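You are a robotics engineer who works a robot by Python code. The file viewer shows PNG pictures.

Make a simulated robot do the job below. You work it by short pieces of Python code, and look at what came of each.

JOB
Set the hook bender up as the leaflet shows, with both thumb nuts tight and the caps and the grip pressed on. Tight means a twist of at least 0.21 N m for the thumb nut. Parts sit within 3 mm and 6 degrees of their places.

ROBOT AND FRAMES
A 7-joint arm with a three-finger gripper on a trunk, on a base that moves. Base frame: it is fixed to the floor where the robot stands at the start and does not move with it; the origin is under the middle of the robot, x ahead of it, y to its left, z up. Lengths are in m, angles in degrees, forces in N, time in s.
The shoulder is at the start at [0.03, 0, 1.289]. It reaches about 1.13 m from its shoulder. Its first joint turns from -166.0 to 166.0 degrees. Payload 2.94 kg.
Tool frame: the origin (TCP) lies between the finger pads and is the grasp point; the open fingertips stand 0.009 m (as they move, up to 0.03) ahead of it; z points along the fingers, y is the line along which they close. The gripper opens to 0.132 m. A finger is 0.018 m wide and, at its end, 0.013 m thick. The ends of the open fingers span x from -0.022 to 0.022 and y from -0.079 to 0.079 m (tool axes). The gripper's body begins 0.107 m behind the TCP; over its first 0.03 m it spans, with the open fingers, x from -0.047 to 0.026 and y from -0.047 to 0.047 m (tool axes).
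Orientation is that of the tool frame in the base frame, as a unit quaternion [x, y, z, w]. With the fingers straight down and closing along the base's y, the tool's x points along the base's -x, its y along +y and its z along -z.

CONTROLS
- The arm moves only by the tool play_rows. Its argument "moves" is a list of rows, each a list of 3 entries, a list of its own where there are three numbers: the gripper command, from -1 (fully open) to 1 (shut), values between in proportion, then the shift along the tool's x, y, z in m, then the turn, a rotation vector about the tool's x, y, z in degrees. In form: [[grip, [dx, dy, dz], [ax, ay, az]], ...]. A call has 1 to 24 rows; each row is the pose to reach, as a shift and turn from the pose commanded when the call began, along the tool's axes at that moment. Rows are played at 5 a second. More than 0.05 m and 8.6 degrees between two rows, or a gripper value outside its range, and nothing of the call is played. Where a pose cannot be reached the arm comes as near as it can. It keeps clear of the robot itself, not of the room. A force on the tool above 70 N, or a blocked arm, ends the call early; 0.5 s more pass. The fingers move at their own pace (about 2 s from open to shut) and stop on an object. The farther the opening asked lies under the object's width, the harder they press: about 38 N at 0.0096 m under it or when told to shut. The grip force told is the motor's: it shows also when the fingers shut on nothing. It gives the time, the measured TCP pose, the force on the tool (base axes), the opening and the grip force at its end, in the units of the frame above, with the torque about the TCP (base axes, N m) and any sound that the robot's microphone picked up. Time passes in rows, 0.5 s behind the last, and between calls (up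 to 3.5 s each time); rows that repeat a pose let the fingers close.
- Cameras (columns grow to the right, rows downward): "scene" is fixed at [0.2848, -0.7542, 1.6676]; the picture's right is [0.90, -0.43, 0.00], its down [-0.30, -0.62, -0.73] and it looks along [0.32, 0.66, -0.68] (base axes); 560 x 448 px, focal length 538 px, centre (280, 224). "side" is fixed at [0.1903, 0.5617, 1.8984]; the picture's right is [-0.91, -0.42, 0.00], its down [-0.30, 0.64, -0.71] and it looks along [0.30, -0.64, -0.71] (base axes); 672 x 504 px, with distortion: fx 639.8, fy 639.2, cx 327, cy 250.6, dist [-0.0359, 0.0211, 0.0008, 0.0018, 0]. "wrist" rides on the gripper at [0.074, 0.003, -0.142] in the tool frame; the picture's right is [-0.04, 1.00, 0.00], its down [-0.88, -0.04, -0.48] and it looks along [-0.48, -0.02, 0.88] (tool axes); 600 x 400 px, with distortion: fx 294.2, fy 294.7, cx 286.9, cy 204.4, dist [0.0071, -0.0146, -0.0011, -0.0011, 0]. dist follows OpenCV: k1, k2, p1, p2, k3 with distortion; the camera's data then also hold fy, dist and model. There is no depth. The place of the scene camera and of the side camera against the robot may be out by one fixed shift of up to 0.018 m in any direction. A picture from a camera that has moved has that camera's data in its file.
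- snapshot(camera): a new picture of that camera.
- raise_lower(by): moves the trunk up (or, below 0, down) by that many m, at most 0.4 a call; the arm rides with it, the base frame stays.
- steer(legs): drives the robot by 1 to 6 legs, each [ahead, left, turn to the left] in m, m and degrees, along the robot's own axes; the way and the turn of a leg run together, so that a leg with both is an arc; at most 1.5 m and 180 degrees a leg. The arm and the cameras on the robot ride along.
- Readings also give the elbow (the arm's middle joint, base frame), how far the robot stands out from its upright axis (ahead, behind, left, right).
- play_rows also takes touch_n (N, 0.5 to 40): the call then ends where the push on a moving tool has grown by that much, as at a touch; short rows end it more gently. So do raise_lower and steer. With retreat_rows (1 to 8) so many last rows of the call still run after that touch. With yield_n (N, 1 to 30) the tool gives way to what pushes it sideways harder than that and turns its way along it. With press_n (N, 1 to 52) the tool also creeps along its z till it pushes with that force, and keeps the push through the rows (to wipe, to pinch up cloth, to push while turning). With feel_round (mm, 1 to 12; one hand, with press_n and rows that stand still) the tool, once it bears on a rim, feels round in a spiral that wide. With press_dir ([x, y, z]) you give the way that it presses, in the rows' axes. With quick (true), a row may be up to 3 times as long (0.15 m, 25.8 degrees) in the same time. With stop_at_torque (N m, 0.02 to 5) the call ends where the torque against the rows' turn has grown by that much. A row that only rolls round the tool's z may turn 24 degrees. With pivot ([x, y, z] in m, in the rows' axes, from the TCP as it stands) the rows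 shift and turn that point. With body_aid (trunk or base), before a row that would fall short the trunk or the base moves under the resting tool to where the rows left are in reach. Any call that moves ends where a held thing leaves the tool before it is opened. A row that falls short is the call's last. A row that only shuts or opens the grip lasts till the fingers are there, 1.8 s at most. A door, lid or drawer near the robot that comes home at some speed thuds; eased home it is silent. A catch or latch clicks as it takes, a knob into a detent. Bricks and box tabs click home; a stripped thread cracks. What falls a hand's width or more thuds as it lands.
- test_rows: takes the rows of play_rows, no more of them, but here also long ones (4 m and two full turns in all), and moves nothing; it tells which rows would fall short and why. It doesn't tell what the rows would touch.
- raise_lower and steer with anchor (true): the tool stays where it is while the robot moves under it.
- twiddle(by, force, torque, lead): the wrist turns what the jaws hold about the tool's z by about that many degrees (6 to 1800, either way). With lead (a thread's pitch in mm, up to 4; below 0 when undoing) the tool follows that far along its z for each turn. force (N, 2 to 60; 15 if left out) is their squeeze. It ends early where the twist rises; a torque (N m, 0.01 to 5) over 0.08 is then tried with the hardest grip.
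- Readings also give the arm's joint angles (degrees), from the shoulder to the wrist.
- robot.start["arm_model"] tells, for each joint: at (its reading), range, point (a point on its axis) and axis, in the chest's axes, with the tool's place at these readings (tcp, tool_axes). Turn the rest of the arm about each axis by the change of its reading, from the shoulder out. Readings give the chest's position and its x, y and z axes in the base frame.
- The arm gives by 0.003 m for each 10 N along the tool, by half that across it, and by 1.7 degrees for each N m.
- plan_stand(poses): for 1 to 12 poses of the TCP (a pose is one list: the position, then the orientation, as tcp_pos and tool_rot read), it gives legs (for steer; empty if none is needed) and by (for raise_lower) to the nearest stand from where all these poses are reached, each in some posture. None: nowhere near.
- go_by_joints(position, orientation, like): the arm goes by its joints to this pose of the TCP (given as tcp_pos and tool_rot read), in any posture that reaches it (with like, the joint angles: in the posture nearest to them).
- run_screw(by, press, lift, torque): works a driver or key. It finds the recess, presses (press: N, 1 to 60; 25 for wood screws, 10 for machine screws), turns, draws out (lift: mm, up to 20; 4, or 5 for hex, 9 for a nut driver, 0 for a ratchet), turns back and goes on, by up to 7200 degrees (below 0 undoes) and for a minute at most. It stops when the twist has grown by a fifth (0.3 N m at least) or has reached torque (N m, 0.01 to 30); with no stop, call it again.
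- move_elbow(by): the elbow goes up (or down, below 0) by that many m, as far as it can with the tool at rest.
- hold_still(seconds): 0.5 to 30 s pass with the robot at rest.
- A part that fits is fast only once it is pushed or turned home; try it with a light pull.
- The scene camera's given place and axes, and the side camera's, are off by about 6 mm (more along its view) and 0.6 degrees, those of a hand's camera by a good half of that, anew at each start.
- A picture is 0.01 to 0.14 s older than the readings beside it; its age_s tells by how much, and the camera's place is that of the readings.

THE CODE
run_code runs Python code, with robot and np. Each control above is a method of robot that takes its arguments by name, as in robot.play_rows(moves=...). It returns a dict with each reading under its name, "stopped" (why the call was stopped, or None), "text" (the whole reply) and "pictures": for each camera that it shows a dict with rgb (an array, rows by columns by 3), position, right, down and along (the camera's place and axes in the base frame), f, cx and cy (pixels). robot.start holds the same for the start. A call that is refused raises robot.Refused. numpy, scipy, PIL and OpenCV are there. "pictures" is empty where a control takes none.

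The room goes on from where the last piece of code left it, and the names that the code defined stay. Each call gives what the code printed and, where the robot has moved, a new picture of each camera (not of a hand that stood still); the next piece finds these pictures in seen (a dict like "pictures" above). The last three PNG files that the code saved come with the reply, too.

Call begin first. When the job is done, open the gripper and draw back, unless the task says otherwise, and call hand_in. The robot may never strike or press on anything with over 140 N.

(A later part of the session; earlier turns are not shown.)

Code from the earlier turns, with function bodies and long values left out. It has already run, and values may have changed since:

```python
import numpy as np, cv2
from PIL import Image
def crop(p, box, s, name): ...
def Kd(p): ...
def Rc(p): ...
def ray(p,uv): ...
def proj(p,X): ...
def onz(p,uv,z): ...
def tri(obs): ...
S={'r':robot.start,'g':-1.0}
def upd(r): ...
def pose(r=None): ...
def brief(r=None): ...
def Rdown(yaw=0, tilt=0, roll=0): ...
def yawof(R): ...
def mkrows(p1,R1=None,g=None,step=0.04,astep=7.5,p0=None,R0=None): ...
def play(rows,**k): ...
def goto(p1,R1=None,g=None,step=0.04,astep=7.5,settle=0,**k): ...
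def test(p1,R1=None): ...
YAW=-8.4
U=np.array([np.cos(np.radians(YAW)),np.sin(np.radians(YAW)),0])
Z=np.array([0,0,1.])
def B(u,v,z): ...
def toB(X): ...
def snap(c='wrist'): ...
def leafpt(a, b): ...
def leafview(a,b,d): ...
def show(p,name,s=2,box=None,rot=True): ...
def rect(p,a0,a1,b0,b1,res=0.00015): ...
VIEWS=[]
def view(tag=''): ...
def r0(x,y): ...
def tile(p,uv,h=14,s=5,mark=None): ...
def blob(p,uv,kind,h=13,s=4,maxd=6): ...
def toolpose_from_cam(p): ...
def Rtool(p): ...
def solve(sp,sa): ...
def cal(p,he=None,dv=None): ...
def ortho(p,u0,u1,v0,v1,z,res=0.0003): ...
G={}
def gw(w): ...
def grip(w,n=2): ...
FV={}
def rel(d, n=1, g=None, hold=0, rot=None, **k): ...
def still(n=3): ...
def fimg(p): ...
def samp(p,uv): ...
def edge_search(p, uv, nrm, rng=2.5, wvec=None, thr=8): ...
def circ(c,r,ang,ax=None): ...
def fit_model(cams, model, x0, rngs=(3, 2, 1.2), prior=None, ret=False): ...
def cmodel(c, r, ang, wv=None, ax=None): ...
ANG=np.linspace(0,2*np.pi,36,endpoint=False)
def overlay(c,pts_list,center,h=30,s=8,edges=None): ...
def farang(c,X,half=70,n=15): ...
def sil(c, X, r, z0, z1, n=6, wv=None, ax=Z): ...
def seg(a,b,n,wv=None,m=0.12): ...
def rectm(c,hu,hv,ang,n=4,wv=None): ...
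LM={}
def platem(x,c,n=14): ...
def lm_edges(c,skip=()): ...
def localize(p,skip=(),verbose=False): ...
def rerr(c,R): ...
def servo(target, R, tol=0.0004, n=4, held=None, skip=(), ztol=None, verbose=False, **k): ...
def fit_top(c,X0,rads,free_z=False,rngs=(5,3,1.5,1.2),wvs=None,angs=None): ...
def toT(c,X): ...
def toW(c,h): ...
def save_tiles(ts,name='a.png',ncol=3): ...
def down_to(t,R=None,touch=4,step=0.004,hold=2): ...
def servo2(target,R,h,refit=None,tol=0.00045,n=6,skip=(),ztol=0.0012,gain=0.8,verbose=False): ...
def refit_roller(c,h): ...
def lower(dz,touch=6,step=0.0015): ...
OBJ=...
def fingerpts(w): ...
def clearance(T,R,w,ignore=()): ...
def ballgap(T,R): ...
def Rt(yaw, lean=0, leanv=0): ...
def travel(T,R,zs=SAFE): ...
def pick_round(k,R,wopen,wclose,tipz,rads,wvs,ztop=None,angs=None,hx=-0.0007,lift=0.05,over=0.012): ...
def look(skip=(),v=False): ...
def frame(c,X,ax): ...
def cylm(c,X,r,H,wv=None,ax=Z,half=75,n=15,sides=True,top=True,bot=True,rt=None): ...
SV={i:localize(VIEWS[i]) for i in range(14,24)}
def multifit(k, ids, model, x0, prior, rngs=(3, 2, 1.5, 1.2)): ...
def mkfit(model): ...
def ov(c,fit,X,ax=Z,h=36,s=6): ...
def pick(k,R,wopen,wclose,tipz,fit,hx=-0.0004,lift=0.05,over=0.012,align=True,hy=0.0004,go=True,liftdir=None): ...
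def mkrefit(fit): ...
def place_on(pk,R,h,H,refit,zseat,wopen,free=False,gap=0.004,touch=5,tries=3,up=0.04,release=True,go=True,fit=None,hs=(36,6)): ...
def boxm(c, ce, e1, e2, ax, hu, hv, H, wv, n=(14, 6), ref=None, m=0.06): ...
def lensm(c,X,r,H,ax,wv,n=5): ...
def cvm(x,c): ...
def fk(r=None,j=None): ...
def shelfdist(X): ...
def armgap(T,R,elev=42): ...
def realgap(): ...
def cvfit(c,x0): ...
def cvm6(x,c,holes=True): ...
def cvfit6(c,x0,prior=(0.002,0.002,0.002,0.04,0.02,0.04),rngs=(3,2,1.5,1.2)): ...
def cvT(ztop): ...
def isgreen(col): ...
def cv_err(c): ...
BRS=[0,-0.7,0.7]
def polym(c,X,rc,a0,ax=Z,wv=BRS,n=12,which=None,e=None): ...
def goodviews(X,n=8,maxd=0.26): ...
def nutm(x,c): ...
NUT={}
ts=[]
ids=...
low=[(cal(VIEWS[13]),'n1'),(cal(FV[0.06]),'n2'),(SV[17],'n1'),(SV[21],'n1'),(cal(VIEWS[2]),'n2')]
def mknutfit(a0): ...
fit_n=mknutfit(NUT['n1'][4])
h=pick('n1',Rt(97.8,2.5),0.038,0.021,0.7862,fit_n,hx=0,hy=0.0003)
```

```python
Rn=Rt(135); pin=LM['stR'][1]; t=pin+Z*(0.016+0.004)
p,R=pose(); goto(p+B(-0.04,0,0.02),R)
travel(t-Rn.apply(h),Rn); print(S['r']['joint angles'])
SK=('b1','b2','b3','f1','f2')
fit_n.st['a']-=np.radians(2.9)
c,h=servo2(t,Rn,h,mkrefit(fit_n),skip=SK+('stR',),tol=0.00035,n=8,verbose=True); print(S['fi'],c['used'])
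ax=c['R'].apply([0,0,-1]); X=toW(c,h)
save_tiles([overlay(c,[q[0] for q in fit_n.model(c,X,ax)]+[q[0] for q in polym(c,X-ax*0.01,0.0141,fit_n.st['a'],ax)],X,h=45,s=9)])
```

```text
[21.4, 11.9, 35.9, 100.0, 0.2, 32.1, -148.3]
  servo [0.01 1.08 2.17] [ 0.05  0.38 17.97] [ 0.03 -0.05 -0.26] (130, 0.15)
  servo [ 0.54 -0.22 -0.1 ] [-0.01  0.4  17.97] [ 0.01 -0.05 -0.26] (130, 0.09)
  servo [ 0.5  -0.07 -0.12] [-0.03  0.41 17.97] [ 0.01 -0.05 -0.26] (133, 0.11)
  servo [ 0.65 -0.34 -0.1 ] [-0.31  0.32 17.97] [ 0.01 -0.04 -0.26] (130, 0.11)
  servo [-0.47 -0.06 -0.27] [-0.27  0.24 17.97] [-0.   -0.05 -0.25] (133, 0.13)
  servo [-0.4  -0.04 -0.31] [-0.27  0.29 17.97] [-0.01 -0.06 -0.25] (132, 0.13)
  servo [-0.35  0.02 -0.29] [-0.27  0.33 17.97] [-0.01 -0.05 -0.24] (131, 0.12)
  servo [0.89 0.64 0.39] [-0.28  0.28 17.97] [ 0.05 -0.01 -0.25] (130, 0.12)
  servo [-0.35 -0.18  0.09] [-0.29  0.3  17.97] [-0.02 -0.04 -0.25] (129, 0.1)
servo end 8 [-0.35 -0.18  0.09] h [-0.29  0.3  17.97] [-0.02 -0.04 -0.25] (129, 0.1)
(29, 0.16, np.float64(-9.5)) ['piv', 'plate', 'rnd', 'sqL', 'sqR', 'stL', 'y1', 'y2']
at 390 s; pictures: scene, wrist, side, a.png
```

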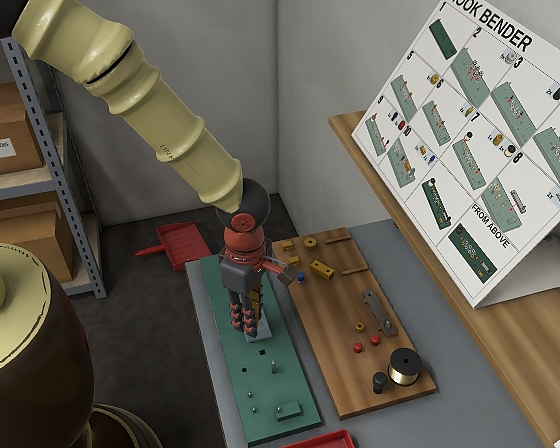

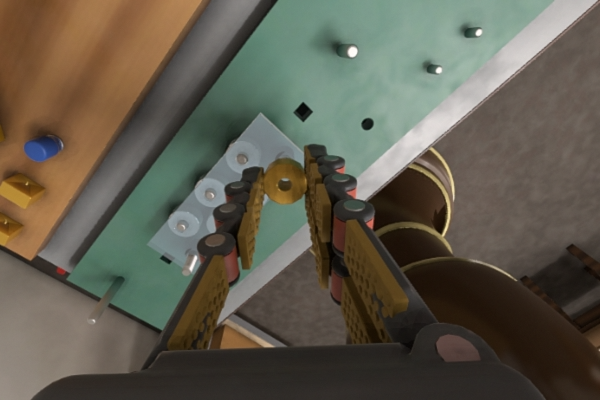

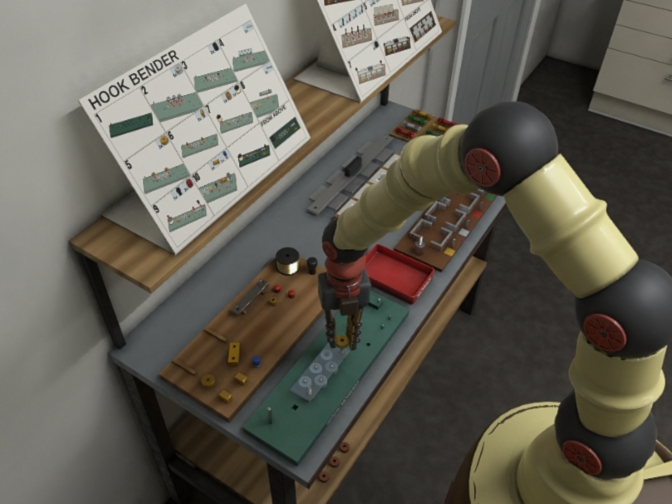

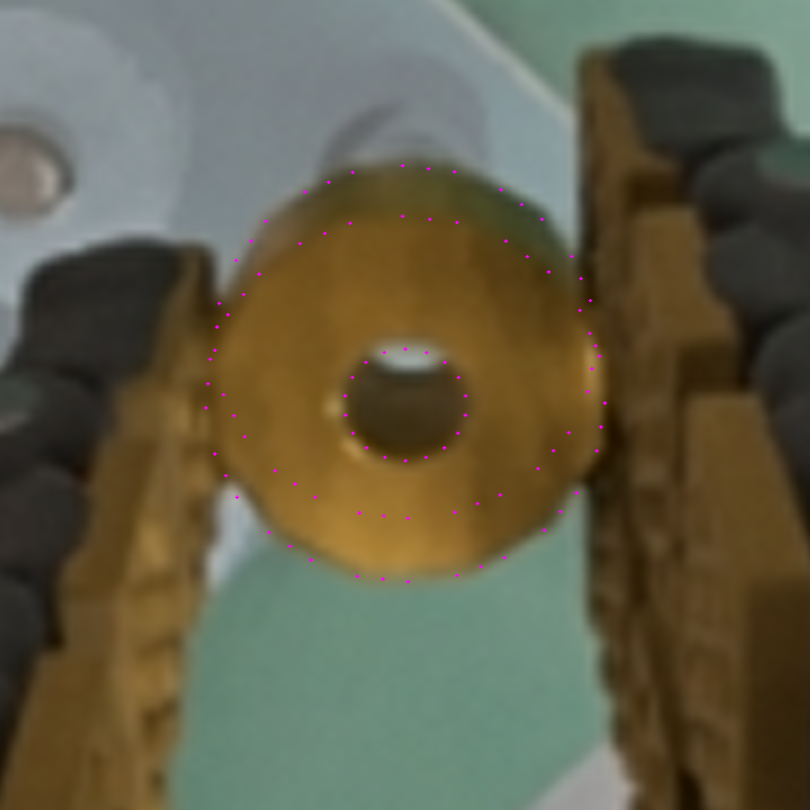

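```python
h=np.array([-0.0001,0.00035,0.01797])
SKR=SK+('stR',)
st=lower(0.012,touch=4,step=0.0008)
c=look(SKR); print((toB(toW(c,h)-pin)*1000).round(2),c['info']); print(S['r']['text'])
save_tiles([overlay(c,[circ(toW(c,h),0.0042,ANG[::2])],toW(c,h),h=45,s=7)])
```

```text
lower 12.0 free z 0.8462 F [-0.33, 0.06, -0.9] T [0.02, -0.02, 0.02] w 0.0264 [] None
[-0.17  0.31  8.16] (129, 0.1, [0.05, 0.3, -0.13], [-0.01, -0.02, 0.0])
clock: 394.0
tcp_pos: [0.4955, -0.1799, 0.8462]
tool_rot: [0.894, -0.448, 0.0, 0.0]
wrist_force: [0.3, -0.5, 0.0]
mean force: [-0.33, 0.06, -0.9]
wrist_torque: [0.02, -0.02, 0.02]
gripper_width: 0.0264
grasp_force: 17.2
joint angles: [21.2, 12.6, 36.4, 99.8, 0.2, 31.0, -148.2]
elbow: [0.2569, -0.0886, 1.4481]
joints allow a turn about the tool's z of: [320.0, -20.0]
trunk travel left (down, up): [-0.179, 0.361]
robot x, y, heading: [0.003, 0.003, 0.1]
stands out: [0.559, 0.27, 0.271, 0.27]
chest position: [0.0038, -0.0015, 1.1151]
chest axes: [[1.0, 0.0, -0.0042], [0.0, 1.0, 0.0005], [0.0042, -0.0005, 1.0]]
at 394 s; pictures: scene, wrist, side, a.png
```

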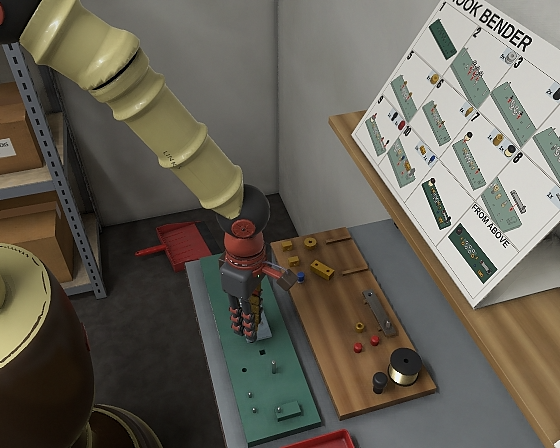

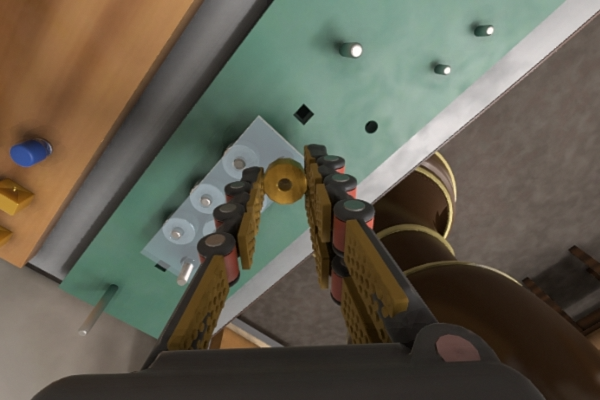

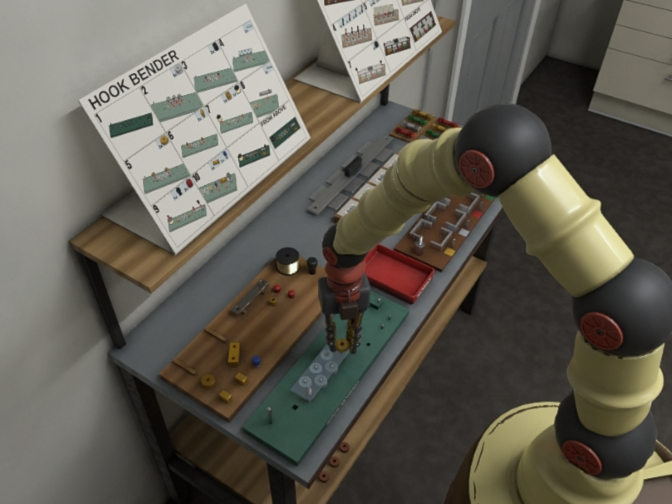

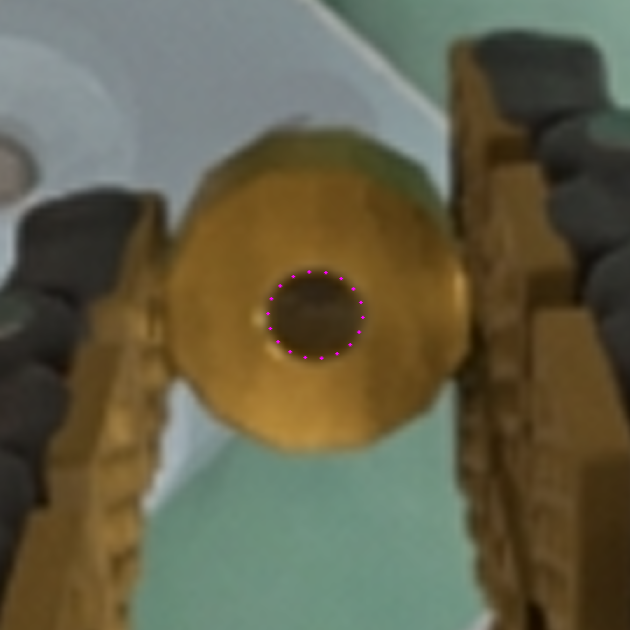

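```python
st=lower(0.012,touch=4,step=0.0008)
c=look(SKR); print((toB(toW(c,h)-pin)*1000).round(2),c['info'])
save_tiles([overlay(c,[circ(toW(c,h),0.0042,ANG[::2])],toW(c,h),h=45,s=7)])
```

```text
lower 12.0 touch z 0.8406 F [-0.3, 0.3, -1.4] T [0.0, -0.04, 0.04] w 0.0258 [] stopped in row 11: the force on the tool changed by as much as was asked; the commanded pose now lies on the row's line, as far along as the tool got
[-0.14  0.32  2.19] (126, 0.11, [-0.77, 0.32, 0.09], [-0.04, 0.01, 0.01])
at 397 s; pictures: scene, wrist, side, a.png
```

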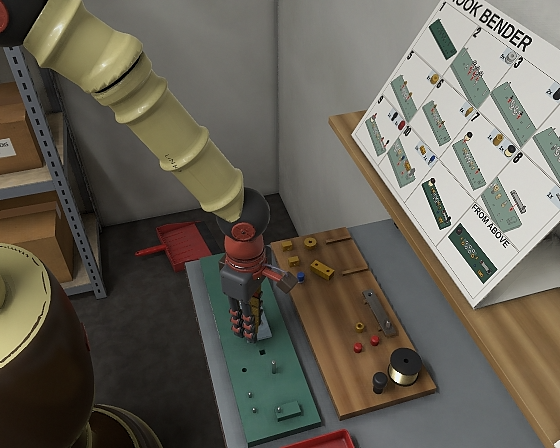

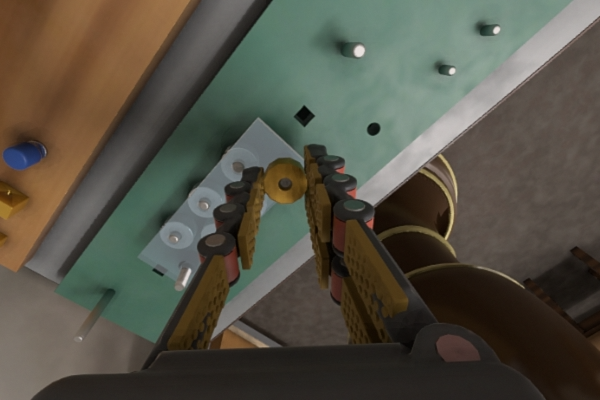

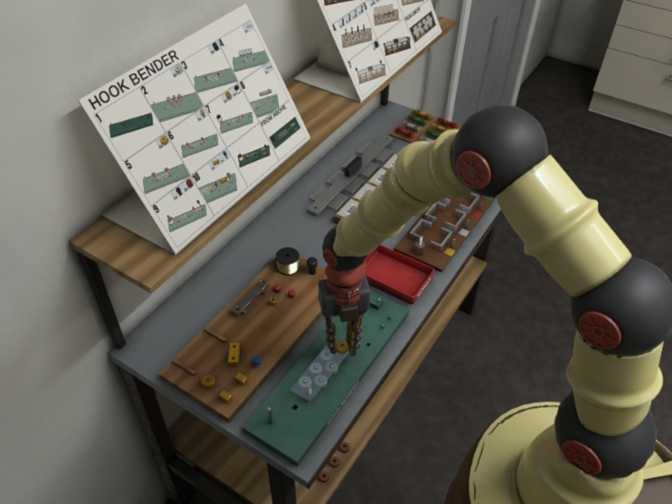

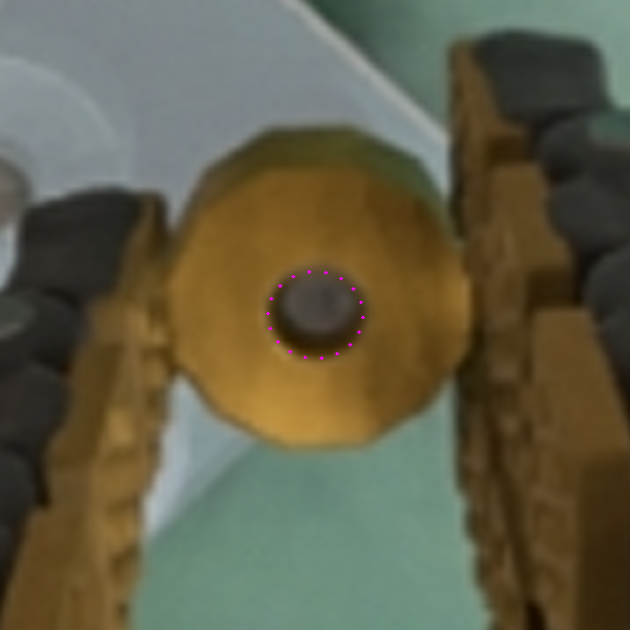

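```python
z0=toW(c,h)[2]
rows=[[S['g'],[0,0,0],[0,0,14.0*(i+1)]] for i in range(20)]
r=play(rows+[rows[-1]]*2,press_n=3,stop_at_torque=0.15); print(r['text'])
c=look(SKR); print((toB(toW(c,h)-pin)*1000).round(2),c['info'],(toW(c,h)[2]-z0)*1000)
save_tiles([overlay(c,[circ(toW(c,h),0.0042,ANG[::2])],toW(c,h),h=45,s=7)])
```

```text
clock: 401.2
tcp_pos: [0.4945, -0.18, 0.84]
tool_rot: [0.973, 0.231, -0.003, 0.001]
wrist_force: [-1.2, -2.7, 2.4]
mean force: [-0.66, -3.27, 2.05]
wrist_torque: [-0.06, -0.02, 0.04]
gripper_width: 0.0258
grasp_force: 17.1
joint angles: [21.0, 12.8, 37.7, 98.8, -0.7, 30.7, 132.9]
elbow: [0.2607, -0.0884, 1.445]
joints allow a turn about the tool's z of: [40.0, -300.0]
trunk travel left (down, up): [-0.179, 0.361]
robot x, y, heading: [0.003, 0.003, 0.1]
stands out: [0.587, 0.27, 0.271, 0.27]
chest position: [0.0036, -0.0018, 1.1151]
chest axes: [[1.0, 0.0, -0.0039], [0.0, 1.0, 0.0008], [0.0039, -0.0008, 1.0]]
[-0.45 -0.17  1.13] (62, 0.16, [0.27, 0.72, -0.89], [0.05, -0.03, -0.09]) -1.0579540087776174
at 401 s; pictures: scene, wrist, side, a.png
```

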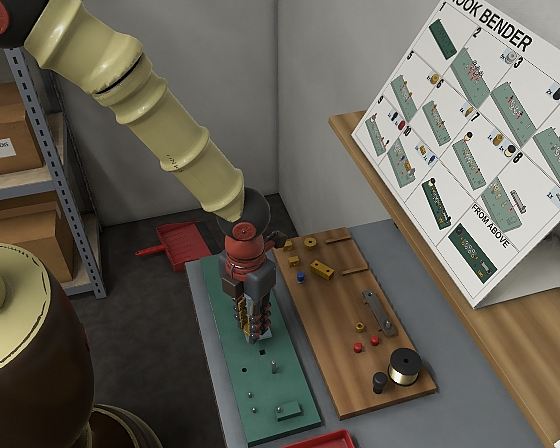

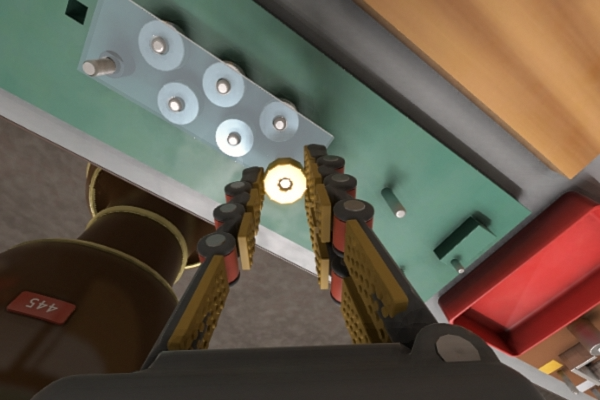

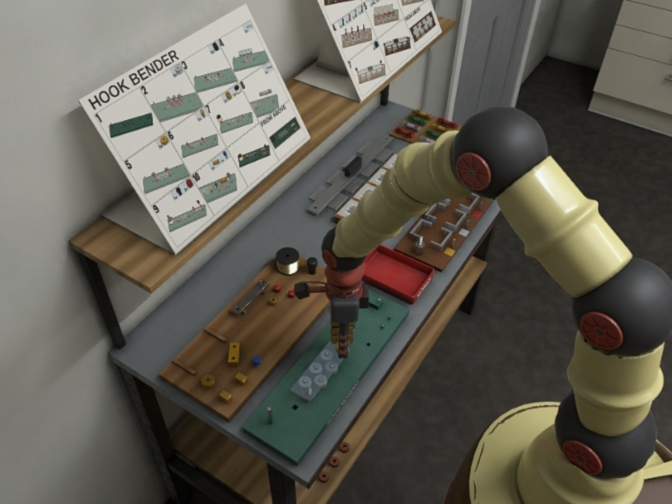

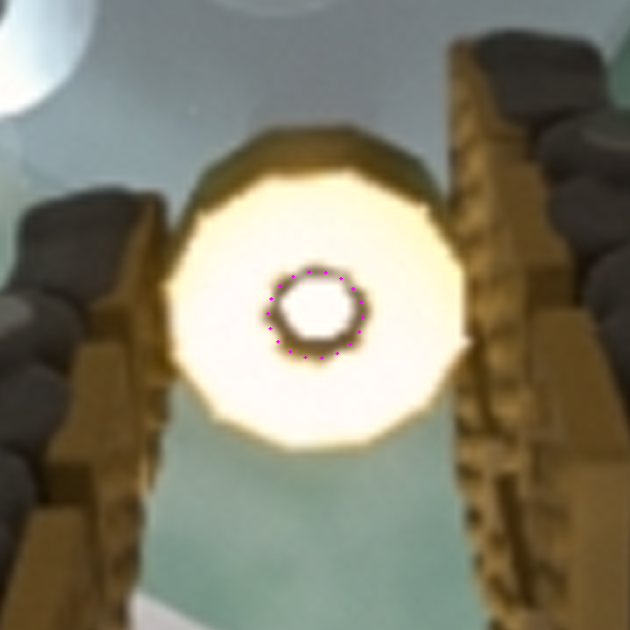

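```python
def roll(deg,step,**k):
    n=int(np.ceil(abs(deg)/step)); assert n<=22
    rows=[[S['g'],[0,0,0],[0,0,deg*(i+1)/n]] for i in range(n)]
    return play(rows+[rows[-1]]*2,**k)
def regrip(pk,back,ztop,wclose=0.021):
    pin=LM[pk][1]; grip(0.036,3); roll(-back,22)
    p,R=pose(); Rv=Rdown(yawof(R))
    c,_=servo2(np.r_[pin[:2],ztop],Rv,h,None,tol=0.0005,n=3,skip=SK+(pk,),ztol=0.001)
    grip(wclose,4); r=S['r']; print('regrip w',r['gripper_width'],r['grasp_force'],r.get('mean force'),r['wrist_torque'],'j7',r['joint angles'][6])
def turn(pk,deg,step,stop,press=2.5):
    j0=S['r']['joint angles'][6]
    r=roll(deg,step,press_n=press,stop_at_torque=stop)
    last=[l for l in r['text'].split('\n') if ':' in l and l.split(':')[0] not in r]
    c=look(SK+(pk,)); X=toW(c,h)
    print('turned %.1f'%(r['joint angles'][6]-j0),'top',(toB(X-LM[pk][1])*1000).round(2),'F',r.get('mean force'),'T',r['wrist_torque'],'w',r['gripper_width'],last,r['stopped'])
    return X[2],r
zt=toW(c,h)[2]
for i in range(2):
    regrip('stR',270,zt); zt,r=turn('stR',270,13,0.12)
    if 'stopped in row' in r['text']: break
c=S['c']; save_tiles([overlay(c,[circ(toW(c,h),0.0042,ANG[::2])],toW(c,h),h=45,s=7)])
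```

```text
servo end 1 [0.23 0.   0.16] h [-0.1   0.35 17.97] [0.2  0.06 0.24] (99, 0.13)
regrip w 0.0263 16.1 [0.28, 0.15, -0.1] [0.01, 0.01, 0.0] j7 -138.0
turned 270.3 top [-0.21  0.13  0.52] F [-1.51, -2.43, 2.31] T [-0.02, -0.01, 0.01] w 0.0263 [] None
servo end 1 [0.28 0.33 0.58] h [-0.1   0.35 17.97] [ 0.09 -0.09  0.15] (97, 0.12)
regrip w 0.0265 19.4 [0.43, 0.25, -0.07] [-0.02, -0.01, 0.01] j7 -138.2
turned 270.5 top [ 0.06  0.05 -0.5 ] F [-0.37, -0.06, 2.64] T [-0.01, -0.02, -0.02] w 0.0265 [] None
at 425 s; pictures: scene, wrist, side, a.png
```

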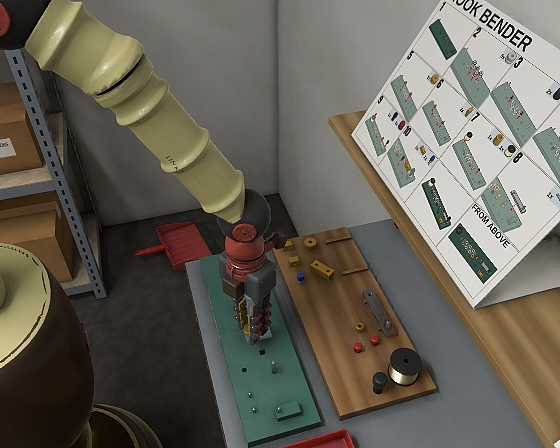

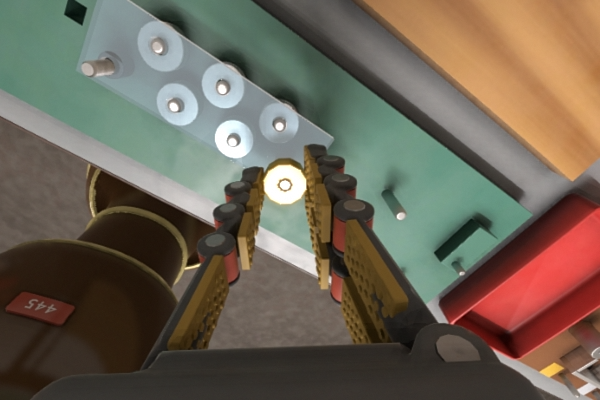

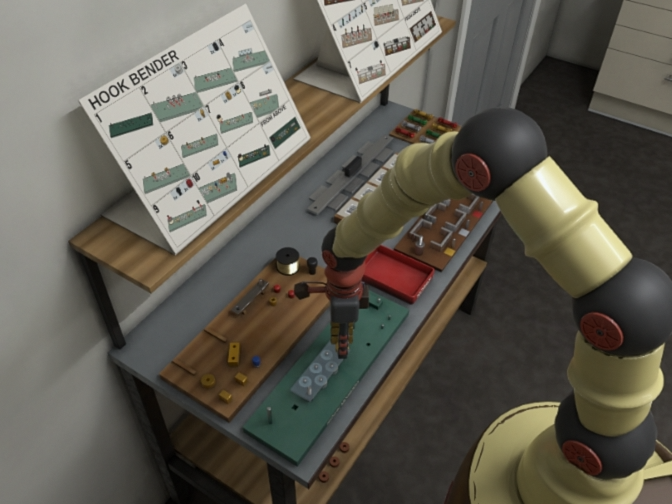

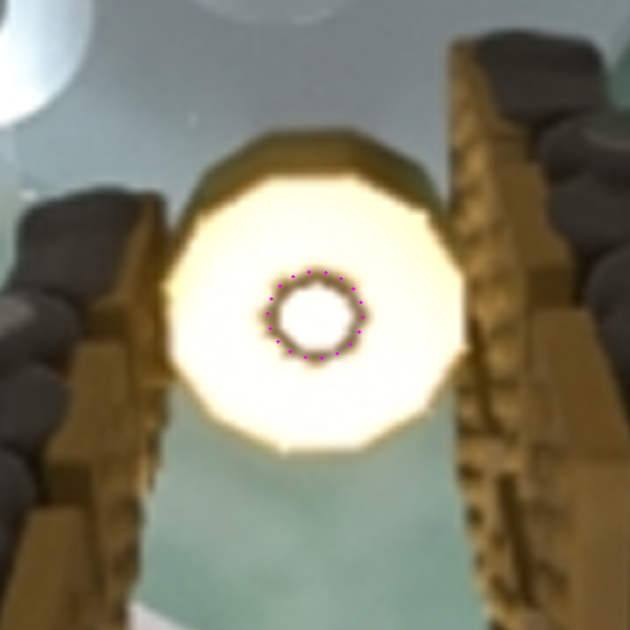

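```python
done=False
for i in range(4):
    regrip('stR',270,zt,0.018)
    for k in range(2):
        zt,r=turn('stR',135,6.2,0.10)
        if 'stopped in row' in r['text']: done=True; break
    if done: break
print(r['text'])
c=S['c']; save_tiles([overlay(c,[circ(toW(c,h),0.0042,ANG[::2])],toW(c,h),h=45,s=7)])
```

```text
servo end 3 [-0.5   0.18  0.67] h [-0.1   0.35 17.97] [-0.06 -0.06 -0.15] (97, 0.11)
regrip w 0.026 29.1 [-1.01, 0.07, -0.25] [0.02, 0.02, 0.0] j7 -138.4
turned 135.6 top [ 0.22 -0.13 -2.08] F [-2.34, -3.33, 2.73] T [-0.04, -0.06, 0.05] w 0.026 [] None
turned 134.3 top [-0.19 -0.16 -2.48] F [-3.85, -1.65, 2.28] T [-0.06, 0.0, 0.0] w 0.026 [] None
servo end 0 [-0.17 -0.26  0.66] h [-0.1   0.35 17.97] [ 0.12 -0.39  0.05] (98, 0.13)
regrip w 0.0261 26.3 [-1.14, 0.1, 0.05] [0.04, 0.03, -0.02] j7 -137.8
turned 134.7 top [ 0.26 -0.15 -3.49] F [1.08, -3.89, 2.21] T [-0.03, -0.01, 0.01] w 0.0261 [] None
turned 135.0 top [-0.33 -0.14 -3.82] F [-2.38, -2.36, 2.43] T [-0.04, -0.06, 0.04] w 0.0261 [] None
servo end 3 [ 0.36 -1.11  0.16] h [-0.1   0.35 17.97] [ 0.07 -0.23  0.23] (98, 0.09)
regrip w 0.026 22.8 [-1.01, 0.03, 0.52] [-0.01, -0.05, -0.01] j7 -137.8
turned 64.9 top [ 0.49  0.75 -3.9 ] F None T [-0.05, -0.04, -0.03] w 0.026 [] stopped in row 12: the torque grew by the amount asked; the commanded pose is now the measured one
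clock: 472.5
tcp_pos: [0.4967, -0.1802, 0.8339]
tool_rot: [-0.437, 0.9, 0.0, 0.001]
wrist_force: [1.8, -1.2, 0.3]
wrist_torque: [-0.05, -0.04, -0.03]
gripper_width: 0.026
grasp_force: 22.7
joint angles: [21.1, 12.9, 38.5, 98.2, 0.1, 30.2, -72.9]
elbow: [0.2604, -0.0932, 1.4399]
joints allow a turn about the tool's z of: [240.0, -100.0]
trunk travel left (down, up): [-0.179, 0.361]
robot x, y, heading: [0.003, 0.003, 0.1]
stands out: [0.56, 0.27, 0.271, 0.27]
chest position: [0.0057, 0.0001, 1.1146]
chest axes: [[1.0, 0.0, -0.0044], [0.0, 1.0, 0.0006], [0.0044, -0.0006, 1.0]]
stopped in row 12: the torque grew by the amount asked; the commanded pose is now the measured one
at 473 s; pictures: scene, wrist, side, a.png
```

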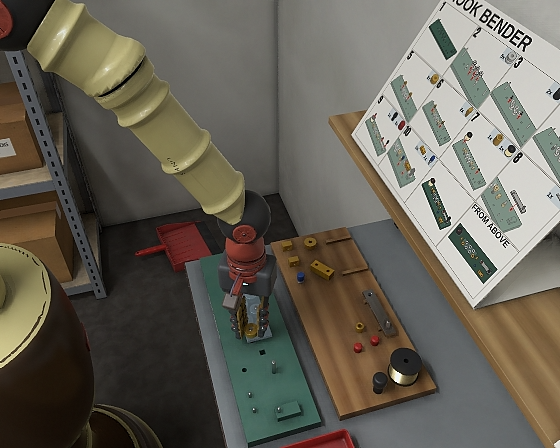

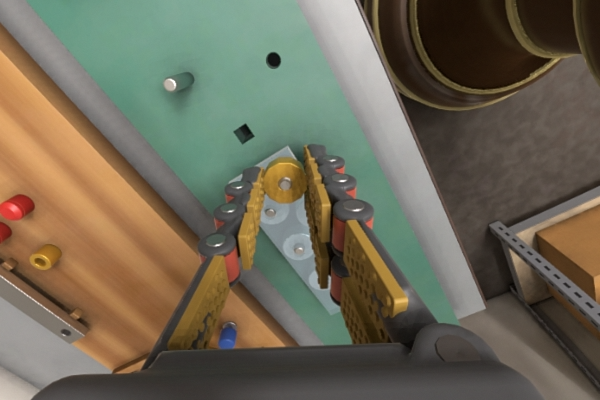

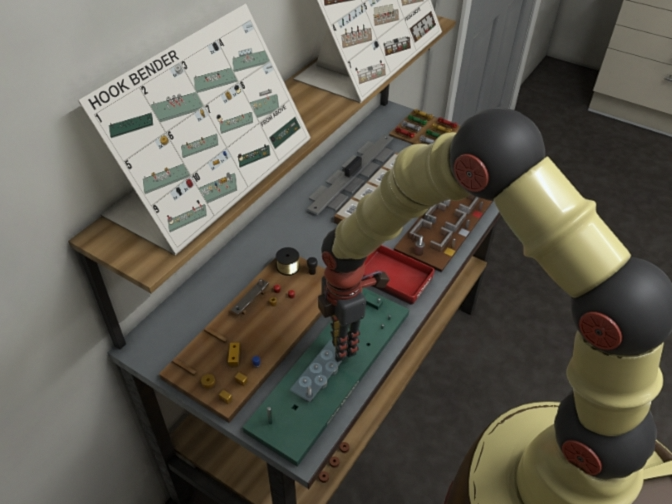

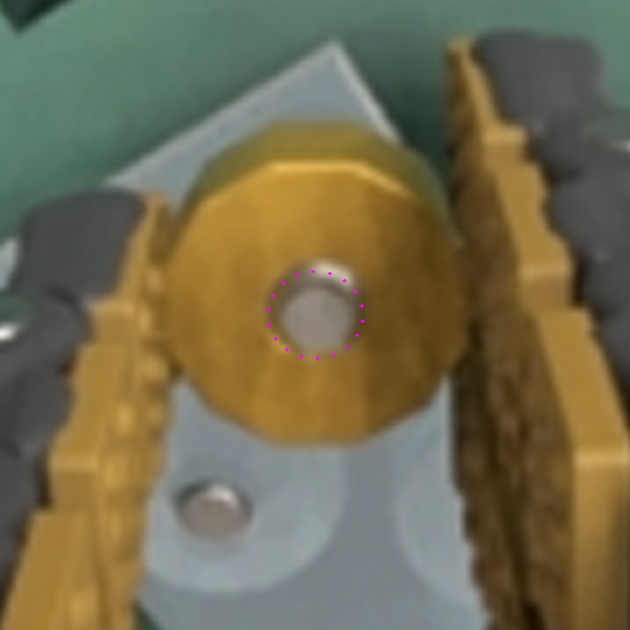

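```python
def tighten(goal=0.30,step=2.5,nmax=30):
    out=[]
    for i in range(nmax):
        r=roll(step,step); Tz=r['wrist_torque'][2]; out.append((r['joint angles'][6],Tz))
        extra=[l for l in r['text'].split('\n') if l.split(':')[0] not in r]
        if extra: print(extra)
        if Tz>=goal: break
    print(out); print([still(2)['wrist_torque'][2] for _ in range(5)],S['r']['gripper_width'],S['r']['grasp_force'],S['r'].get('mean force'))
grip(0.012,3); brief()
tighten(0.30,2.5,16)
c=look(SKR); save_tiles([overlay(c,[circ(toW(c,h),0.0042,ANG[::2])],toW(c,h),h=45,s=7)])
```

```text
t=473.3 p [ 0.4967 -0.1802  0.8339] z [ 0.002  0.001 -1.   ] yaw 51.8 F [0.2, -0.3, -0.3] T [-0.02, -0.05, 0.0] w 0.026 36.8 stop None
[(-70.5, 0.05), (-68.1, 0.0), (-65.5, 0.04), (-63.1, 0.06), (-60.6, 0.03), (-58.1, 0.12), (-55.6, 0.06), (-53.2, 0.11), (-50.7, 0.11), (-48.2, 0.11), (-45.8, 0.16), (-43.4, 0.17), (-40.9, 0.12), (-38.4, 0.12), (-35.9, 0.2), (-33.5, 0.22)]
[0.07, 0.09, 0.07, 0.01, 0.04] 0.026 36.8 [1.48, -3.95, -0.1]
at 487 s; pictures: scene, wrist, side, a.png
```

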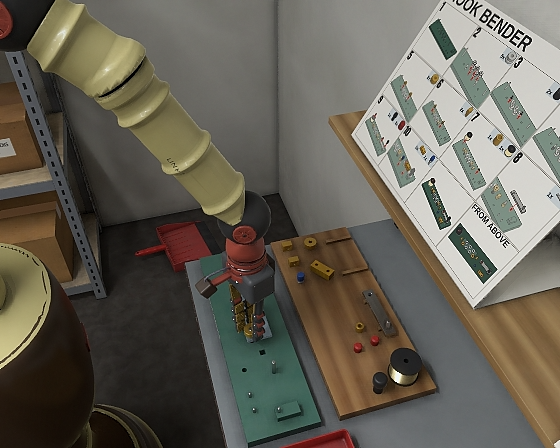

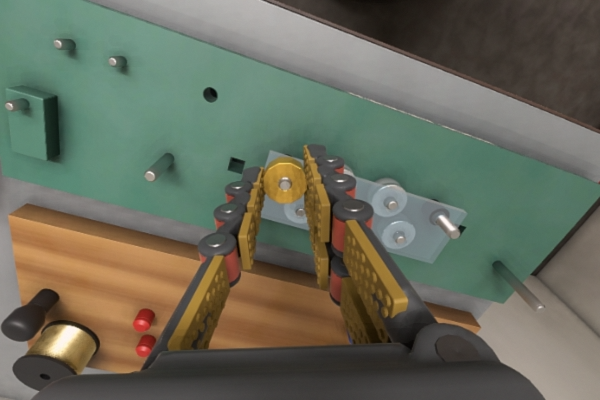

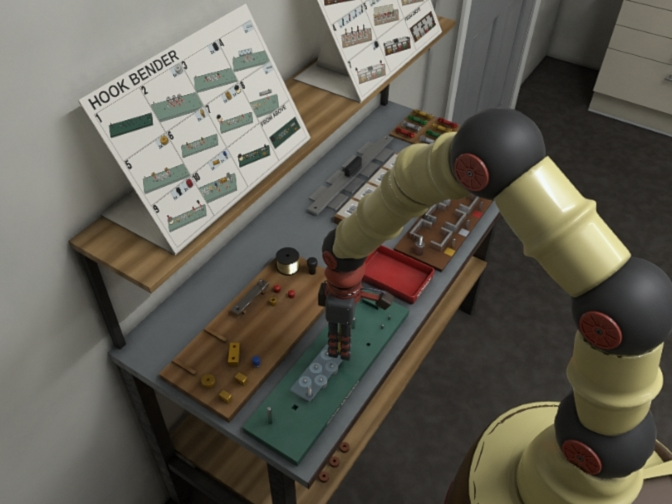

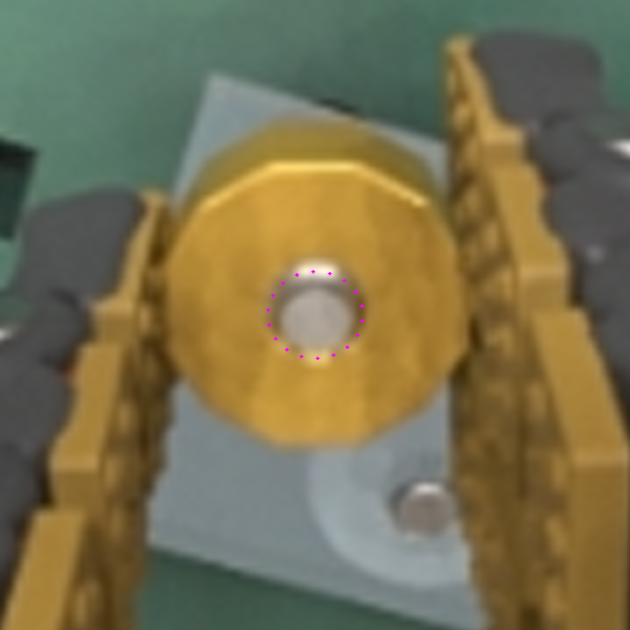

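```python
def finish(th=0.30,deg=33,step=1.5):
    T0=np.mean([still(1)['wrist_torque'][2] for _ in range(4)]); j0=S['r']['joint angles'][6]
    n=int(deg/step); r=play([[S['g'],[0,0,0],[0,0,step*(i+1)]] for i in range(n)],stop_at_torque=th)
    print('T0 %.3f turned %.1f'%(T0,r['joint angles'][6]-j0),r['wrist_torque'],r['gripper_width'],[l for l in r['text'].split('\n') if l.split(':')[0] not in r],r['stopped'])
    return 'stopped in row' in r['text']
finish(0.30)
c=look(SKR); save_tiles([overlay(c,[circ(toW(c,h),0.0042,ANG[::2])],toW(c,h),h=45,s=7)])
```

```text
T0 0.042 turned 32.9 [-0.02, -0.05, 0.29] 0.026 [] None
at 494 s; pictures: scene, wrist, side, a.png
```

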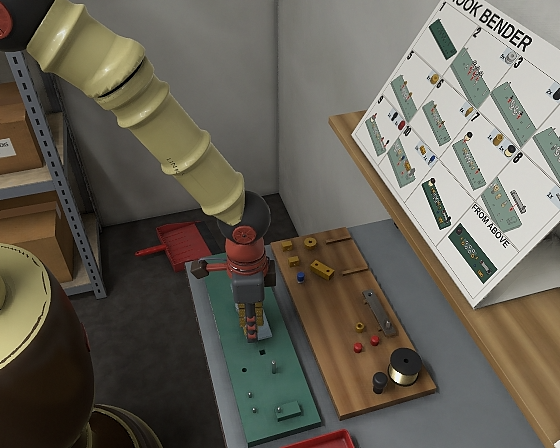

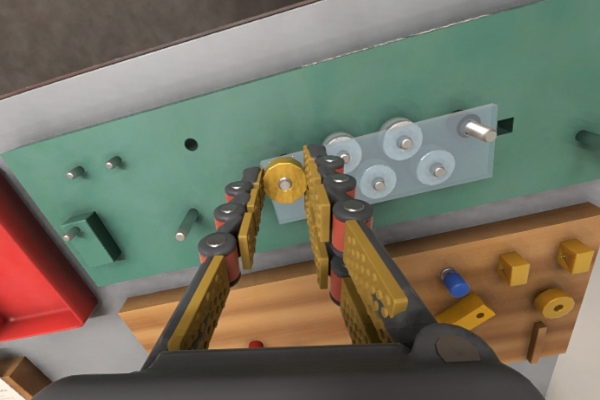

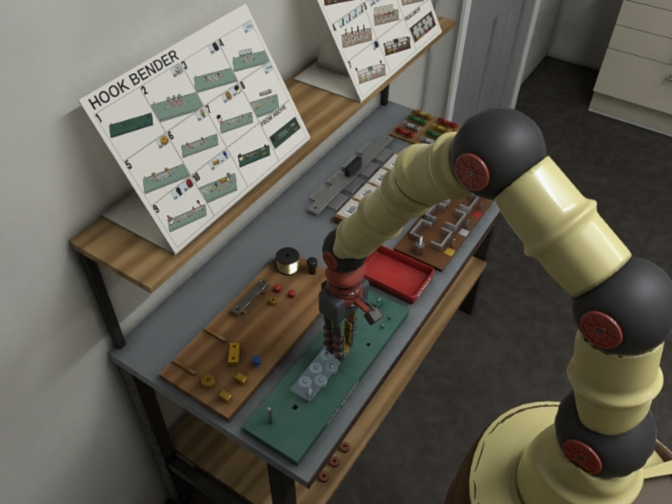

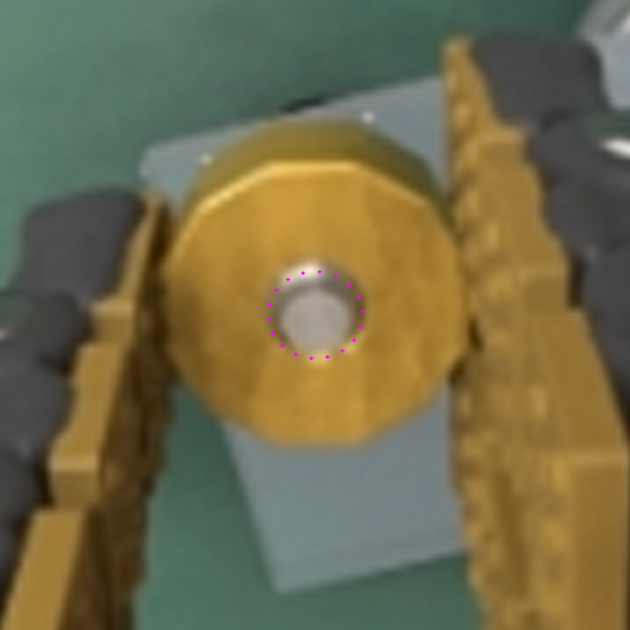

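```python
print([play([[S['g'],[0,0,0],[0,0,1.0]],[S['g'],[0,0,0],[0,0,2.0]]])['wrist_torque'][2] for _ in range(3)],S['r']['text'].split('\n')[-1])
still(4); grip(0.038,3); rel([0,0,0.04],4,hold=2)
c=look(SK); OBJ['NutR']=(toB(LM['stR'][1])[:2],0.0142,0.817)
save_tiles([overlay(c,[],LM['stR'][1]-Z*0.01,h=60,s=6)])
```

```text
[0.31, 0.31, 0.31] chest axes: [[1.0, -0.0001, -0.0043], [0.0001, 1.0, 0.0016], [0.0043, -0.0016, 1.0]]
at 500 s; pictures: scene, wrist, side, a.png
```

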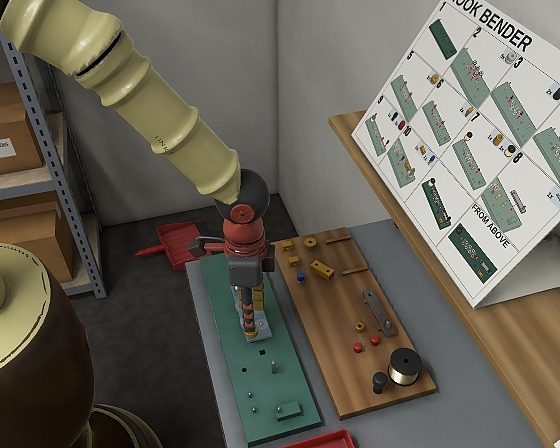

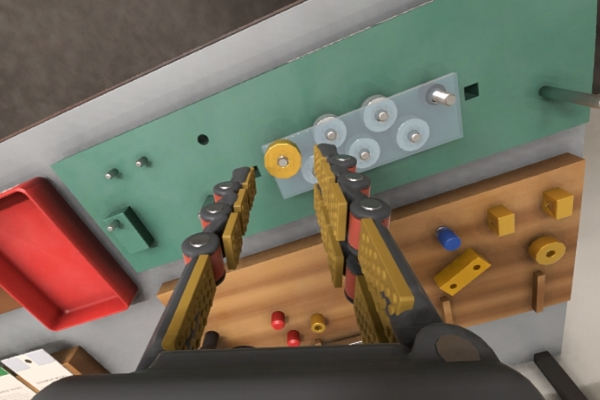

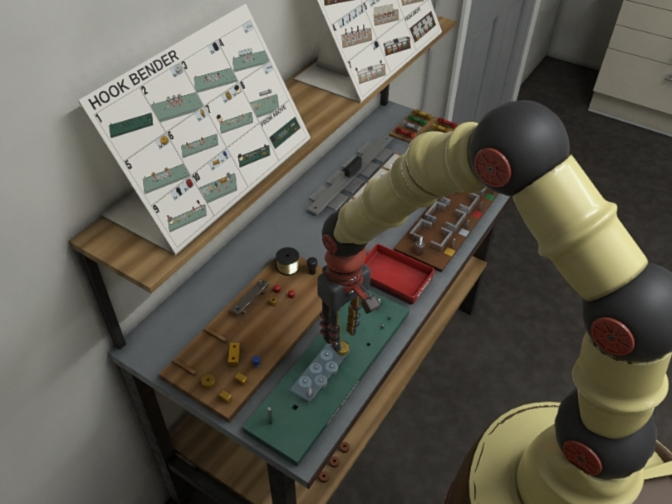

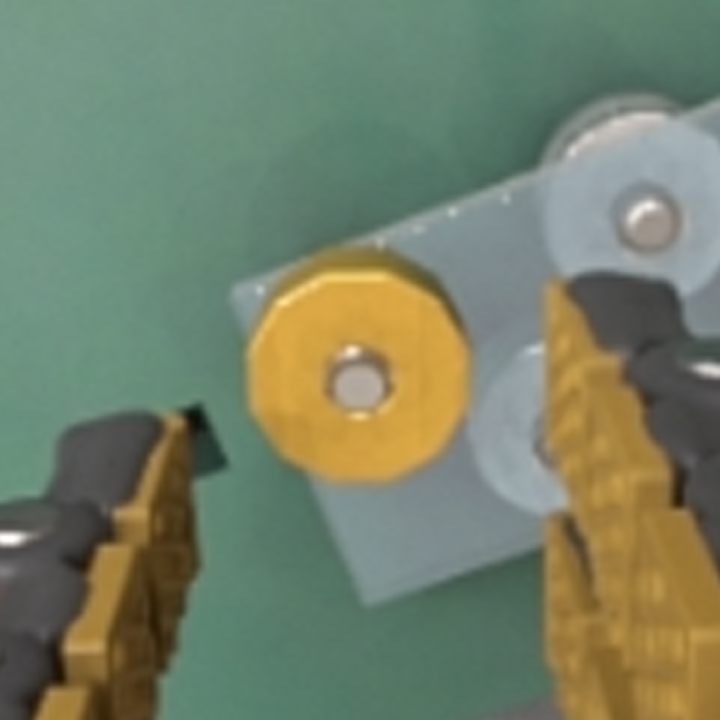

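```python
OBJ['bat1']=(np.array([0.7455,0.097]),0.004,0.789); OBJ['bat2']=(np.array([0.7455,-0.002]),0.004,0.789)
fit_n=mknutfit(NUT['n2'][4])
h=pick('n2',Rt(86.4,2.2),0.035,0.021,0.7864,fit_n,hx=0,hy=0.0003); print(realgap())
```

```text
clear ['3.4', 'bat1', '4.7'] ball 11.6 15.5
seen [0.7075 0.1    0.7966] (38, 0.12, np.float64(1.9))
servo end 1 [0.36 0.37 0.61] h [ 0.   0.3 18.3] [ 0.01 -0.21  0.05] (34, 0.08)
down [-0.45  0.15  0.08] (46, 0.11, np.float64(1.0))
t=510.9 p [ 0.715  -0.0042  0.8153] z [ 0.033 -0.006 -0.999] yaw 77.9 F [0.0, 0.5, 0.6] T [-0.02, 0.0, -0.01] w 0.0263 17.7 stop None
held [-0.97  0.33 18.87] (26, 0.15, np.float64(-0.2))
t=512.8 p [ 0.7131 -0.0026  0.8648] z [ 0.033 -0.006 -0.999] yaw 77.9 F [0.6, 0.6, 0.2] T [-0.03, 0.03, 0.03] w 0.0263 18.0 stop None
lifted [-0.93  0.33 18.87] (29, 0.16, np.float64(-1.0))
(np.float64(24.9), array([0.6958, 0.1029, 1.1326]), np.float64(42.2))
at 513 s; pictures: scene, wrist, side, a.png
```

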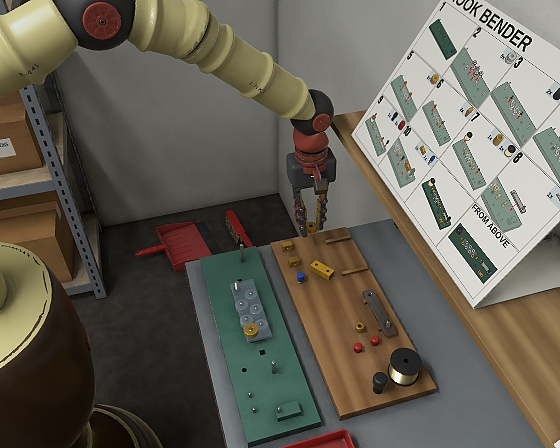

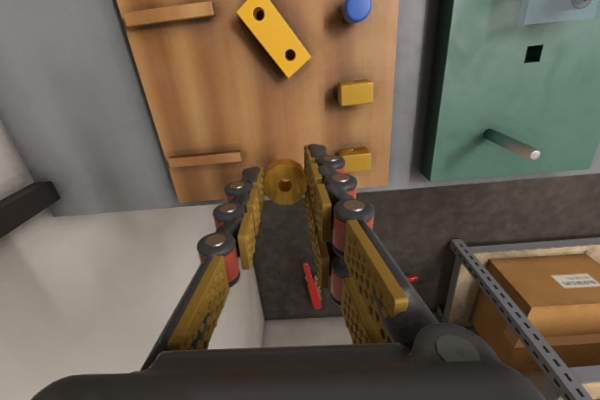

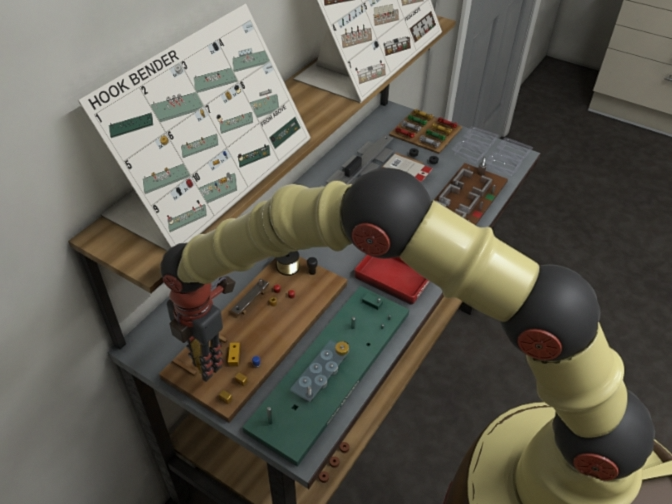

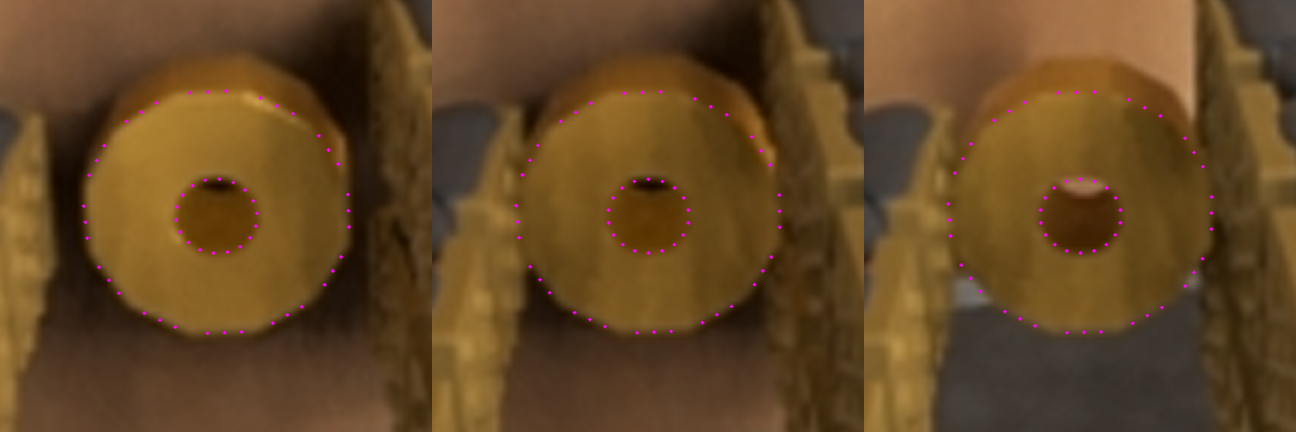

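```python
Rn=Rt(-20); pin=LM['stL'][1]; t=pin+Z*(0.016+0.004)
p,R=pose(); goto(p+B(-0.04,0,0.02),R)
travel(t-Rn.apply(h),Rn); print(S['r']['joint angles'])
c,h=servo2(t,Rn,h,None,skip=SK+('stL',),tol=0.0004,n=8); print(c['used'])
X=toW(c,h); ax=c['R'].apply([0,0,-1])
ts=[overlay(c,[circ(X,0.0042,ANG[::2]),circ(X,0.0137,ANG)],X,h=45,s=7)]
st=lower(0.012,touch=4,step=0.0008)
c=look(SK+('stL',)); print((toB(toW(c,h)-pin)*1000).round(2),c['info'])
if not st:
    st=lower(0.010,touch=4,step=0.0008)
    c=look(SK+('stL',)); print((toB(toW(c,h)-pin)*1000).round(2),c['info'])
save_tiles(ts+[overlay(c,[circ(toW(c,h),0.0042,ANG[::2])],toW(c,h),h=45,s=7)])
```

```text
[7.3, 9.0, 38.4, 100.6, -0.1, 31.5, 21.3]
servo end 3 [-0.11  0.02  0.67] h [-0.93  0.33 18.87] [0.11 0.24 0.07] (83, 0.13)
['piv', 'plate', 'rnd', 'spool', 'sqL', 'y1']
lower 12.0 free z 0.8466 F [-0.32, -0.1, -0.72] T [-0.02, 0.01, 0.0] w 0.0263 [] None
[-0.43  0.25  7.41] (73, 0.14, [0.53, 0.38, 0.21], [0.05, 0.03, -0.05])
lower 10.0 touch z 0.8421 F [-0.2, -1.7, -0.6] T [-0.08, 0.0, 0.0] w 0.0263 [] stopped in row 9: the force on the tool changed by as much as was asked; the commanded pose now lies on the row's line, as far along as the tool got
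[-0.28 -0.06  2.13] (61, 0.12, [0.13, 0.1, -0.41], [0.03, 0.01, -0.02])
at 527 s; pictures: scene, wrist, side, a.png
```

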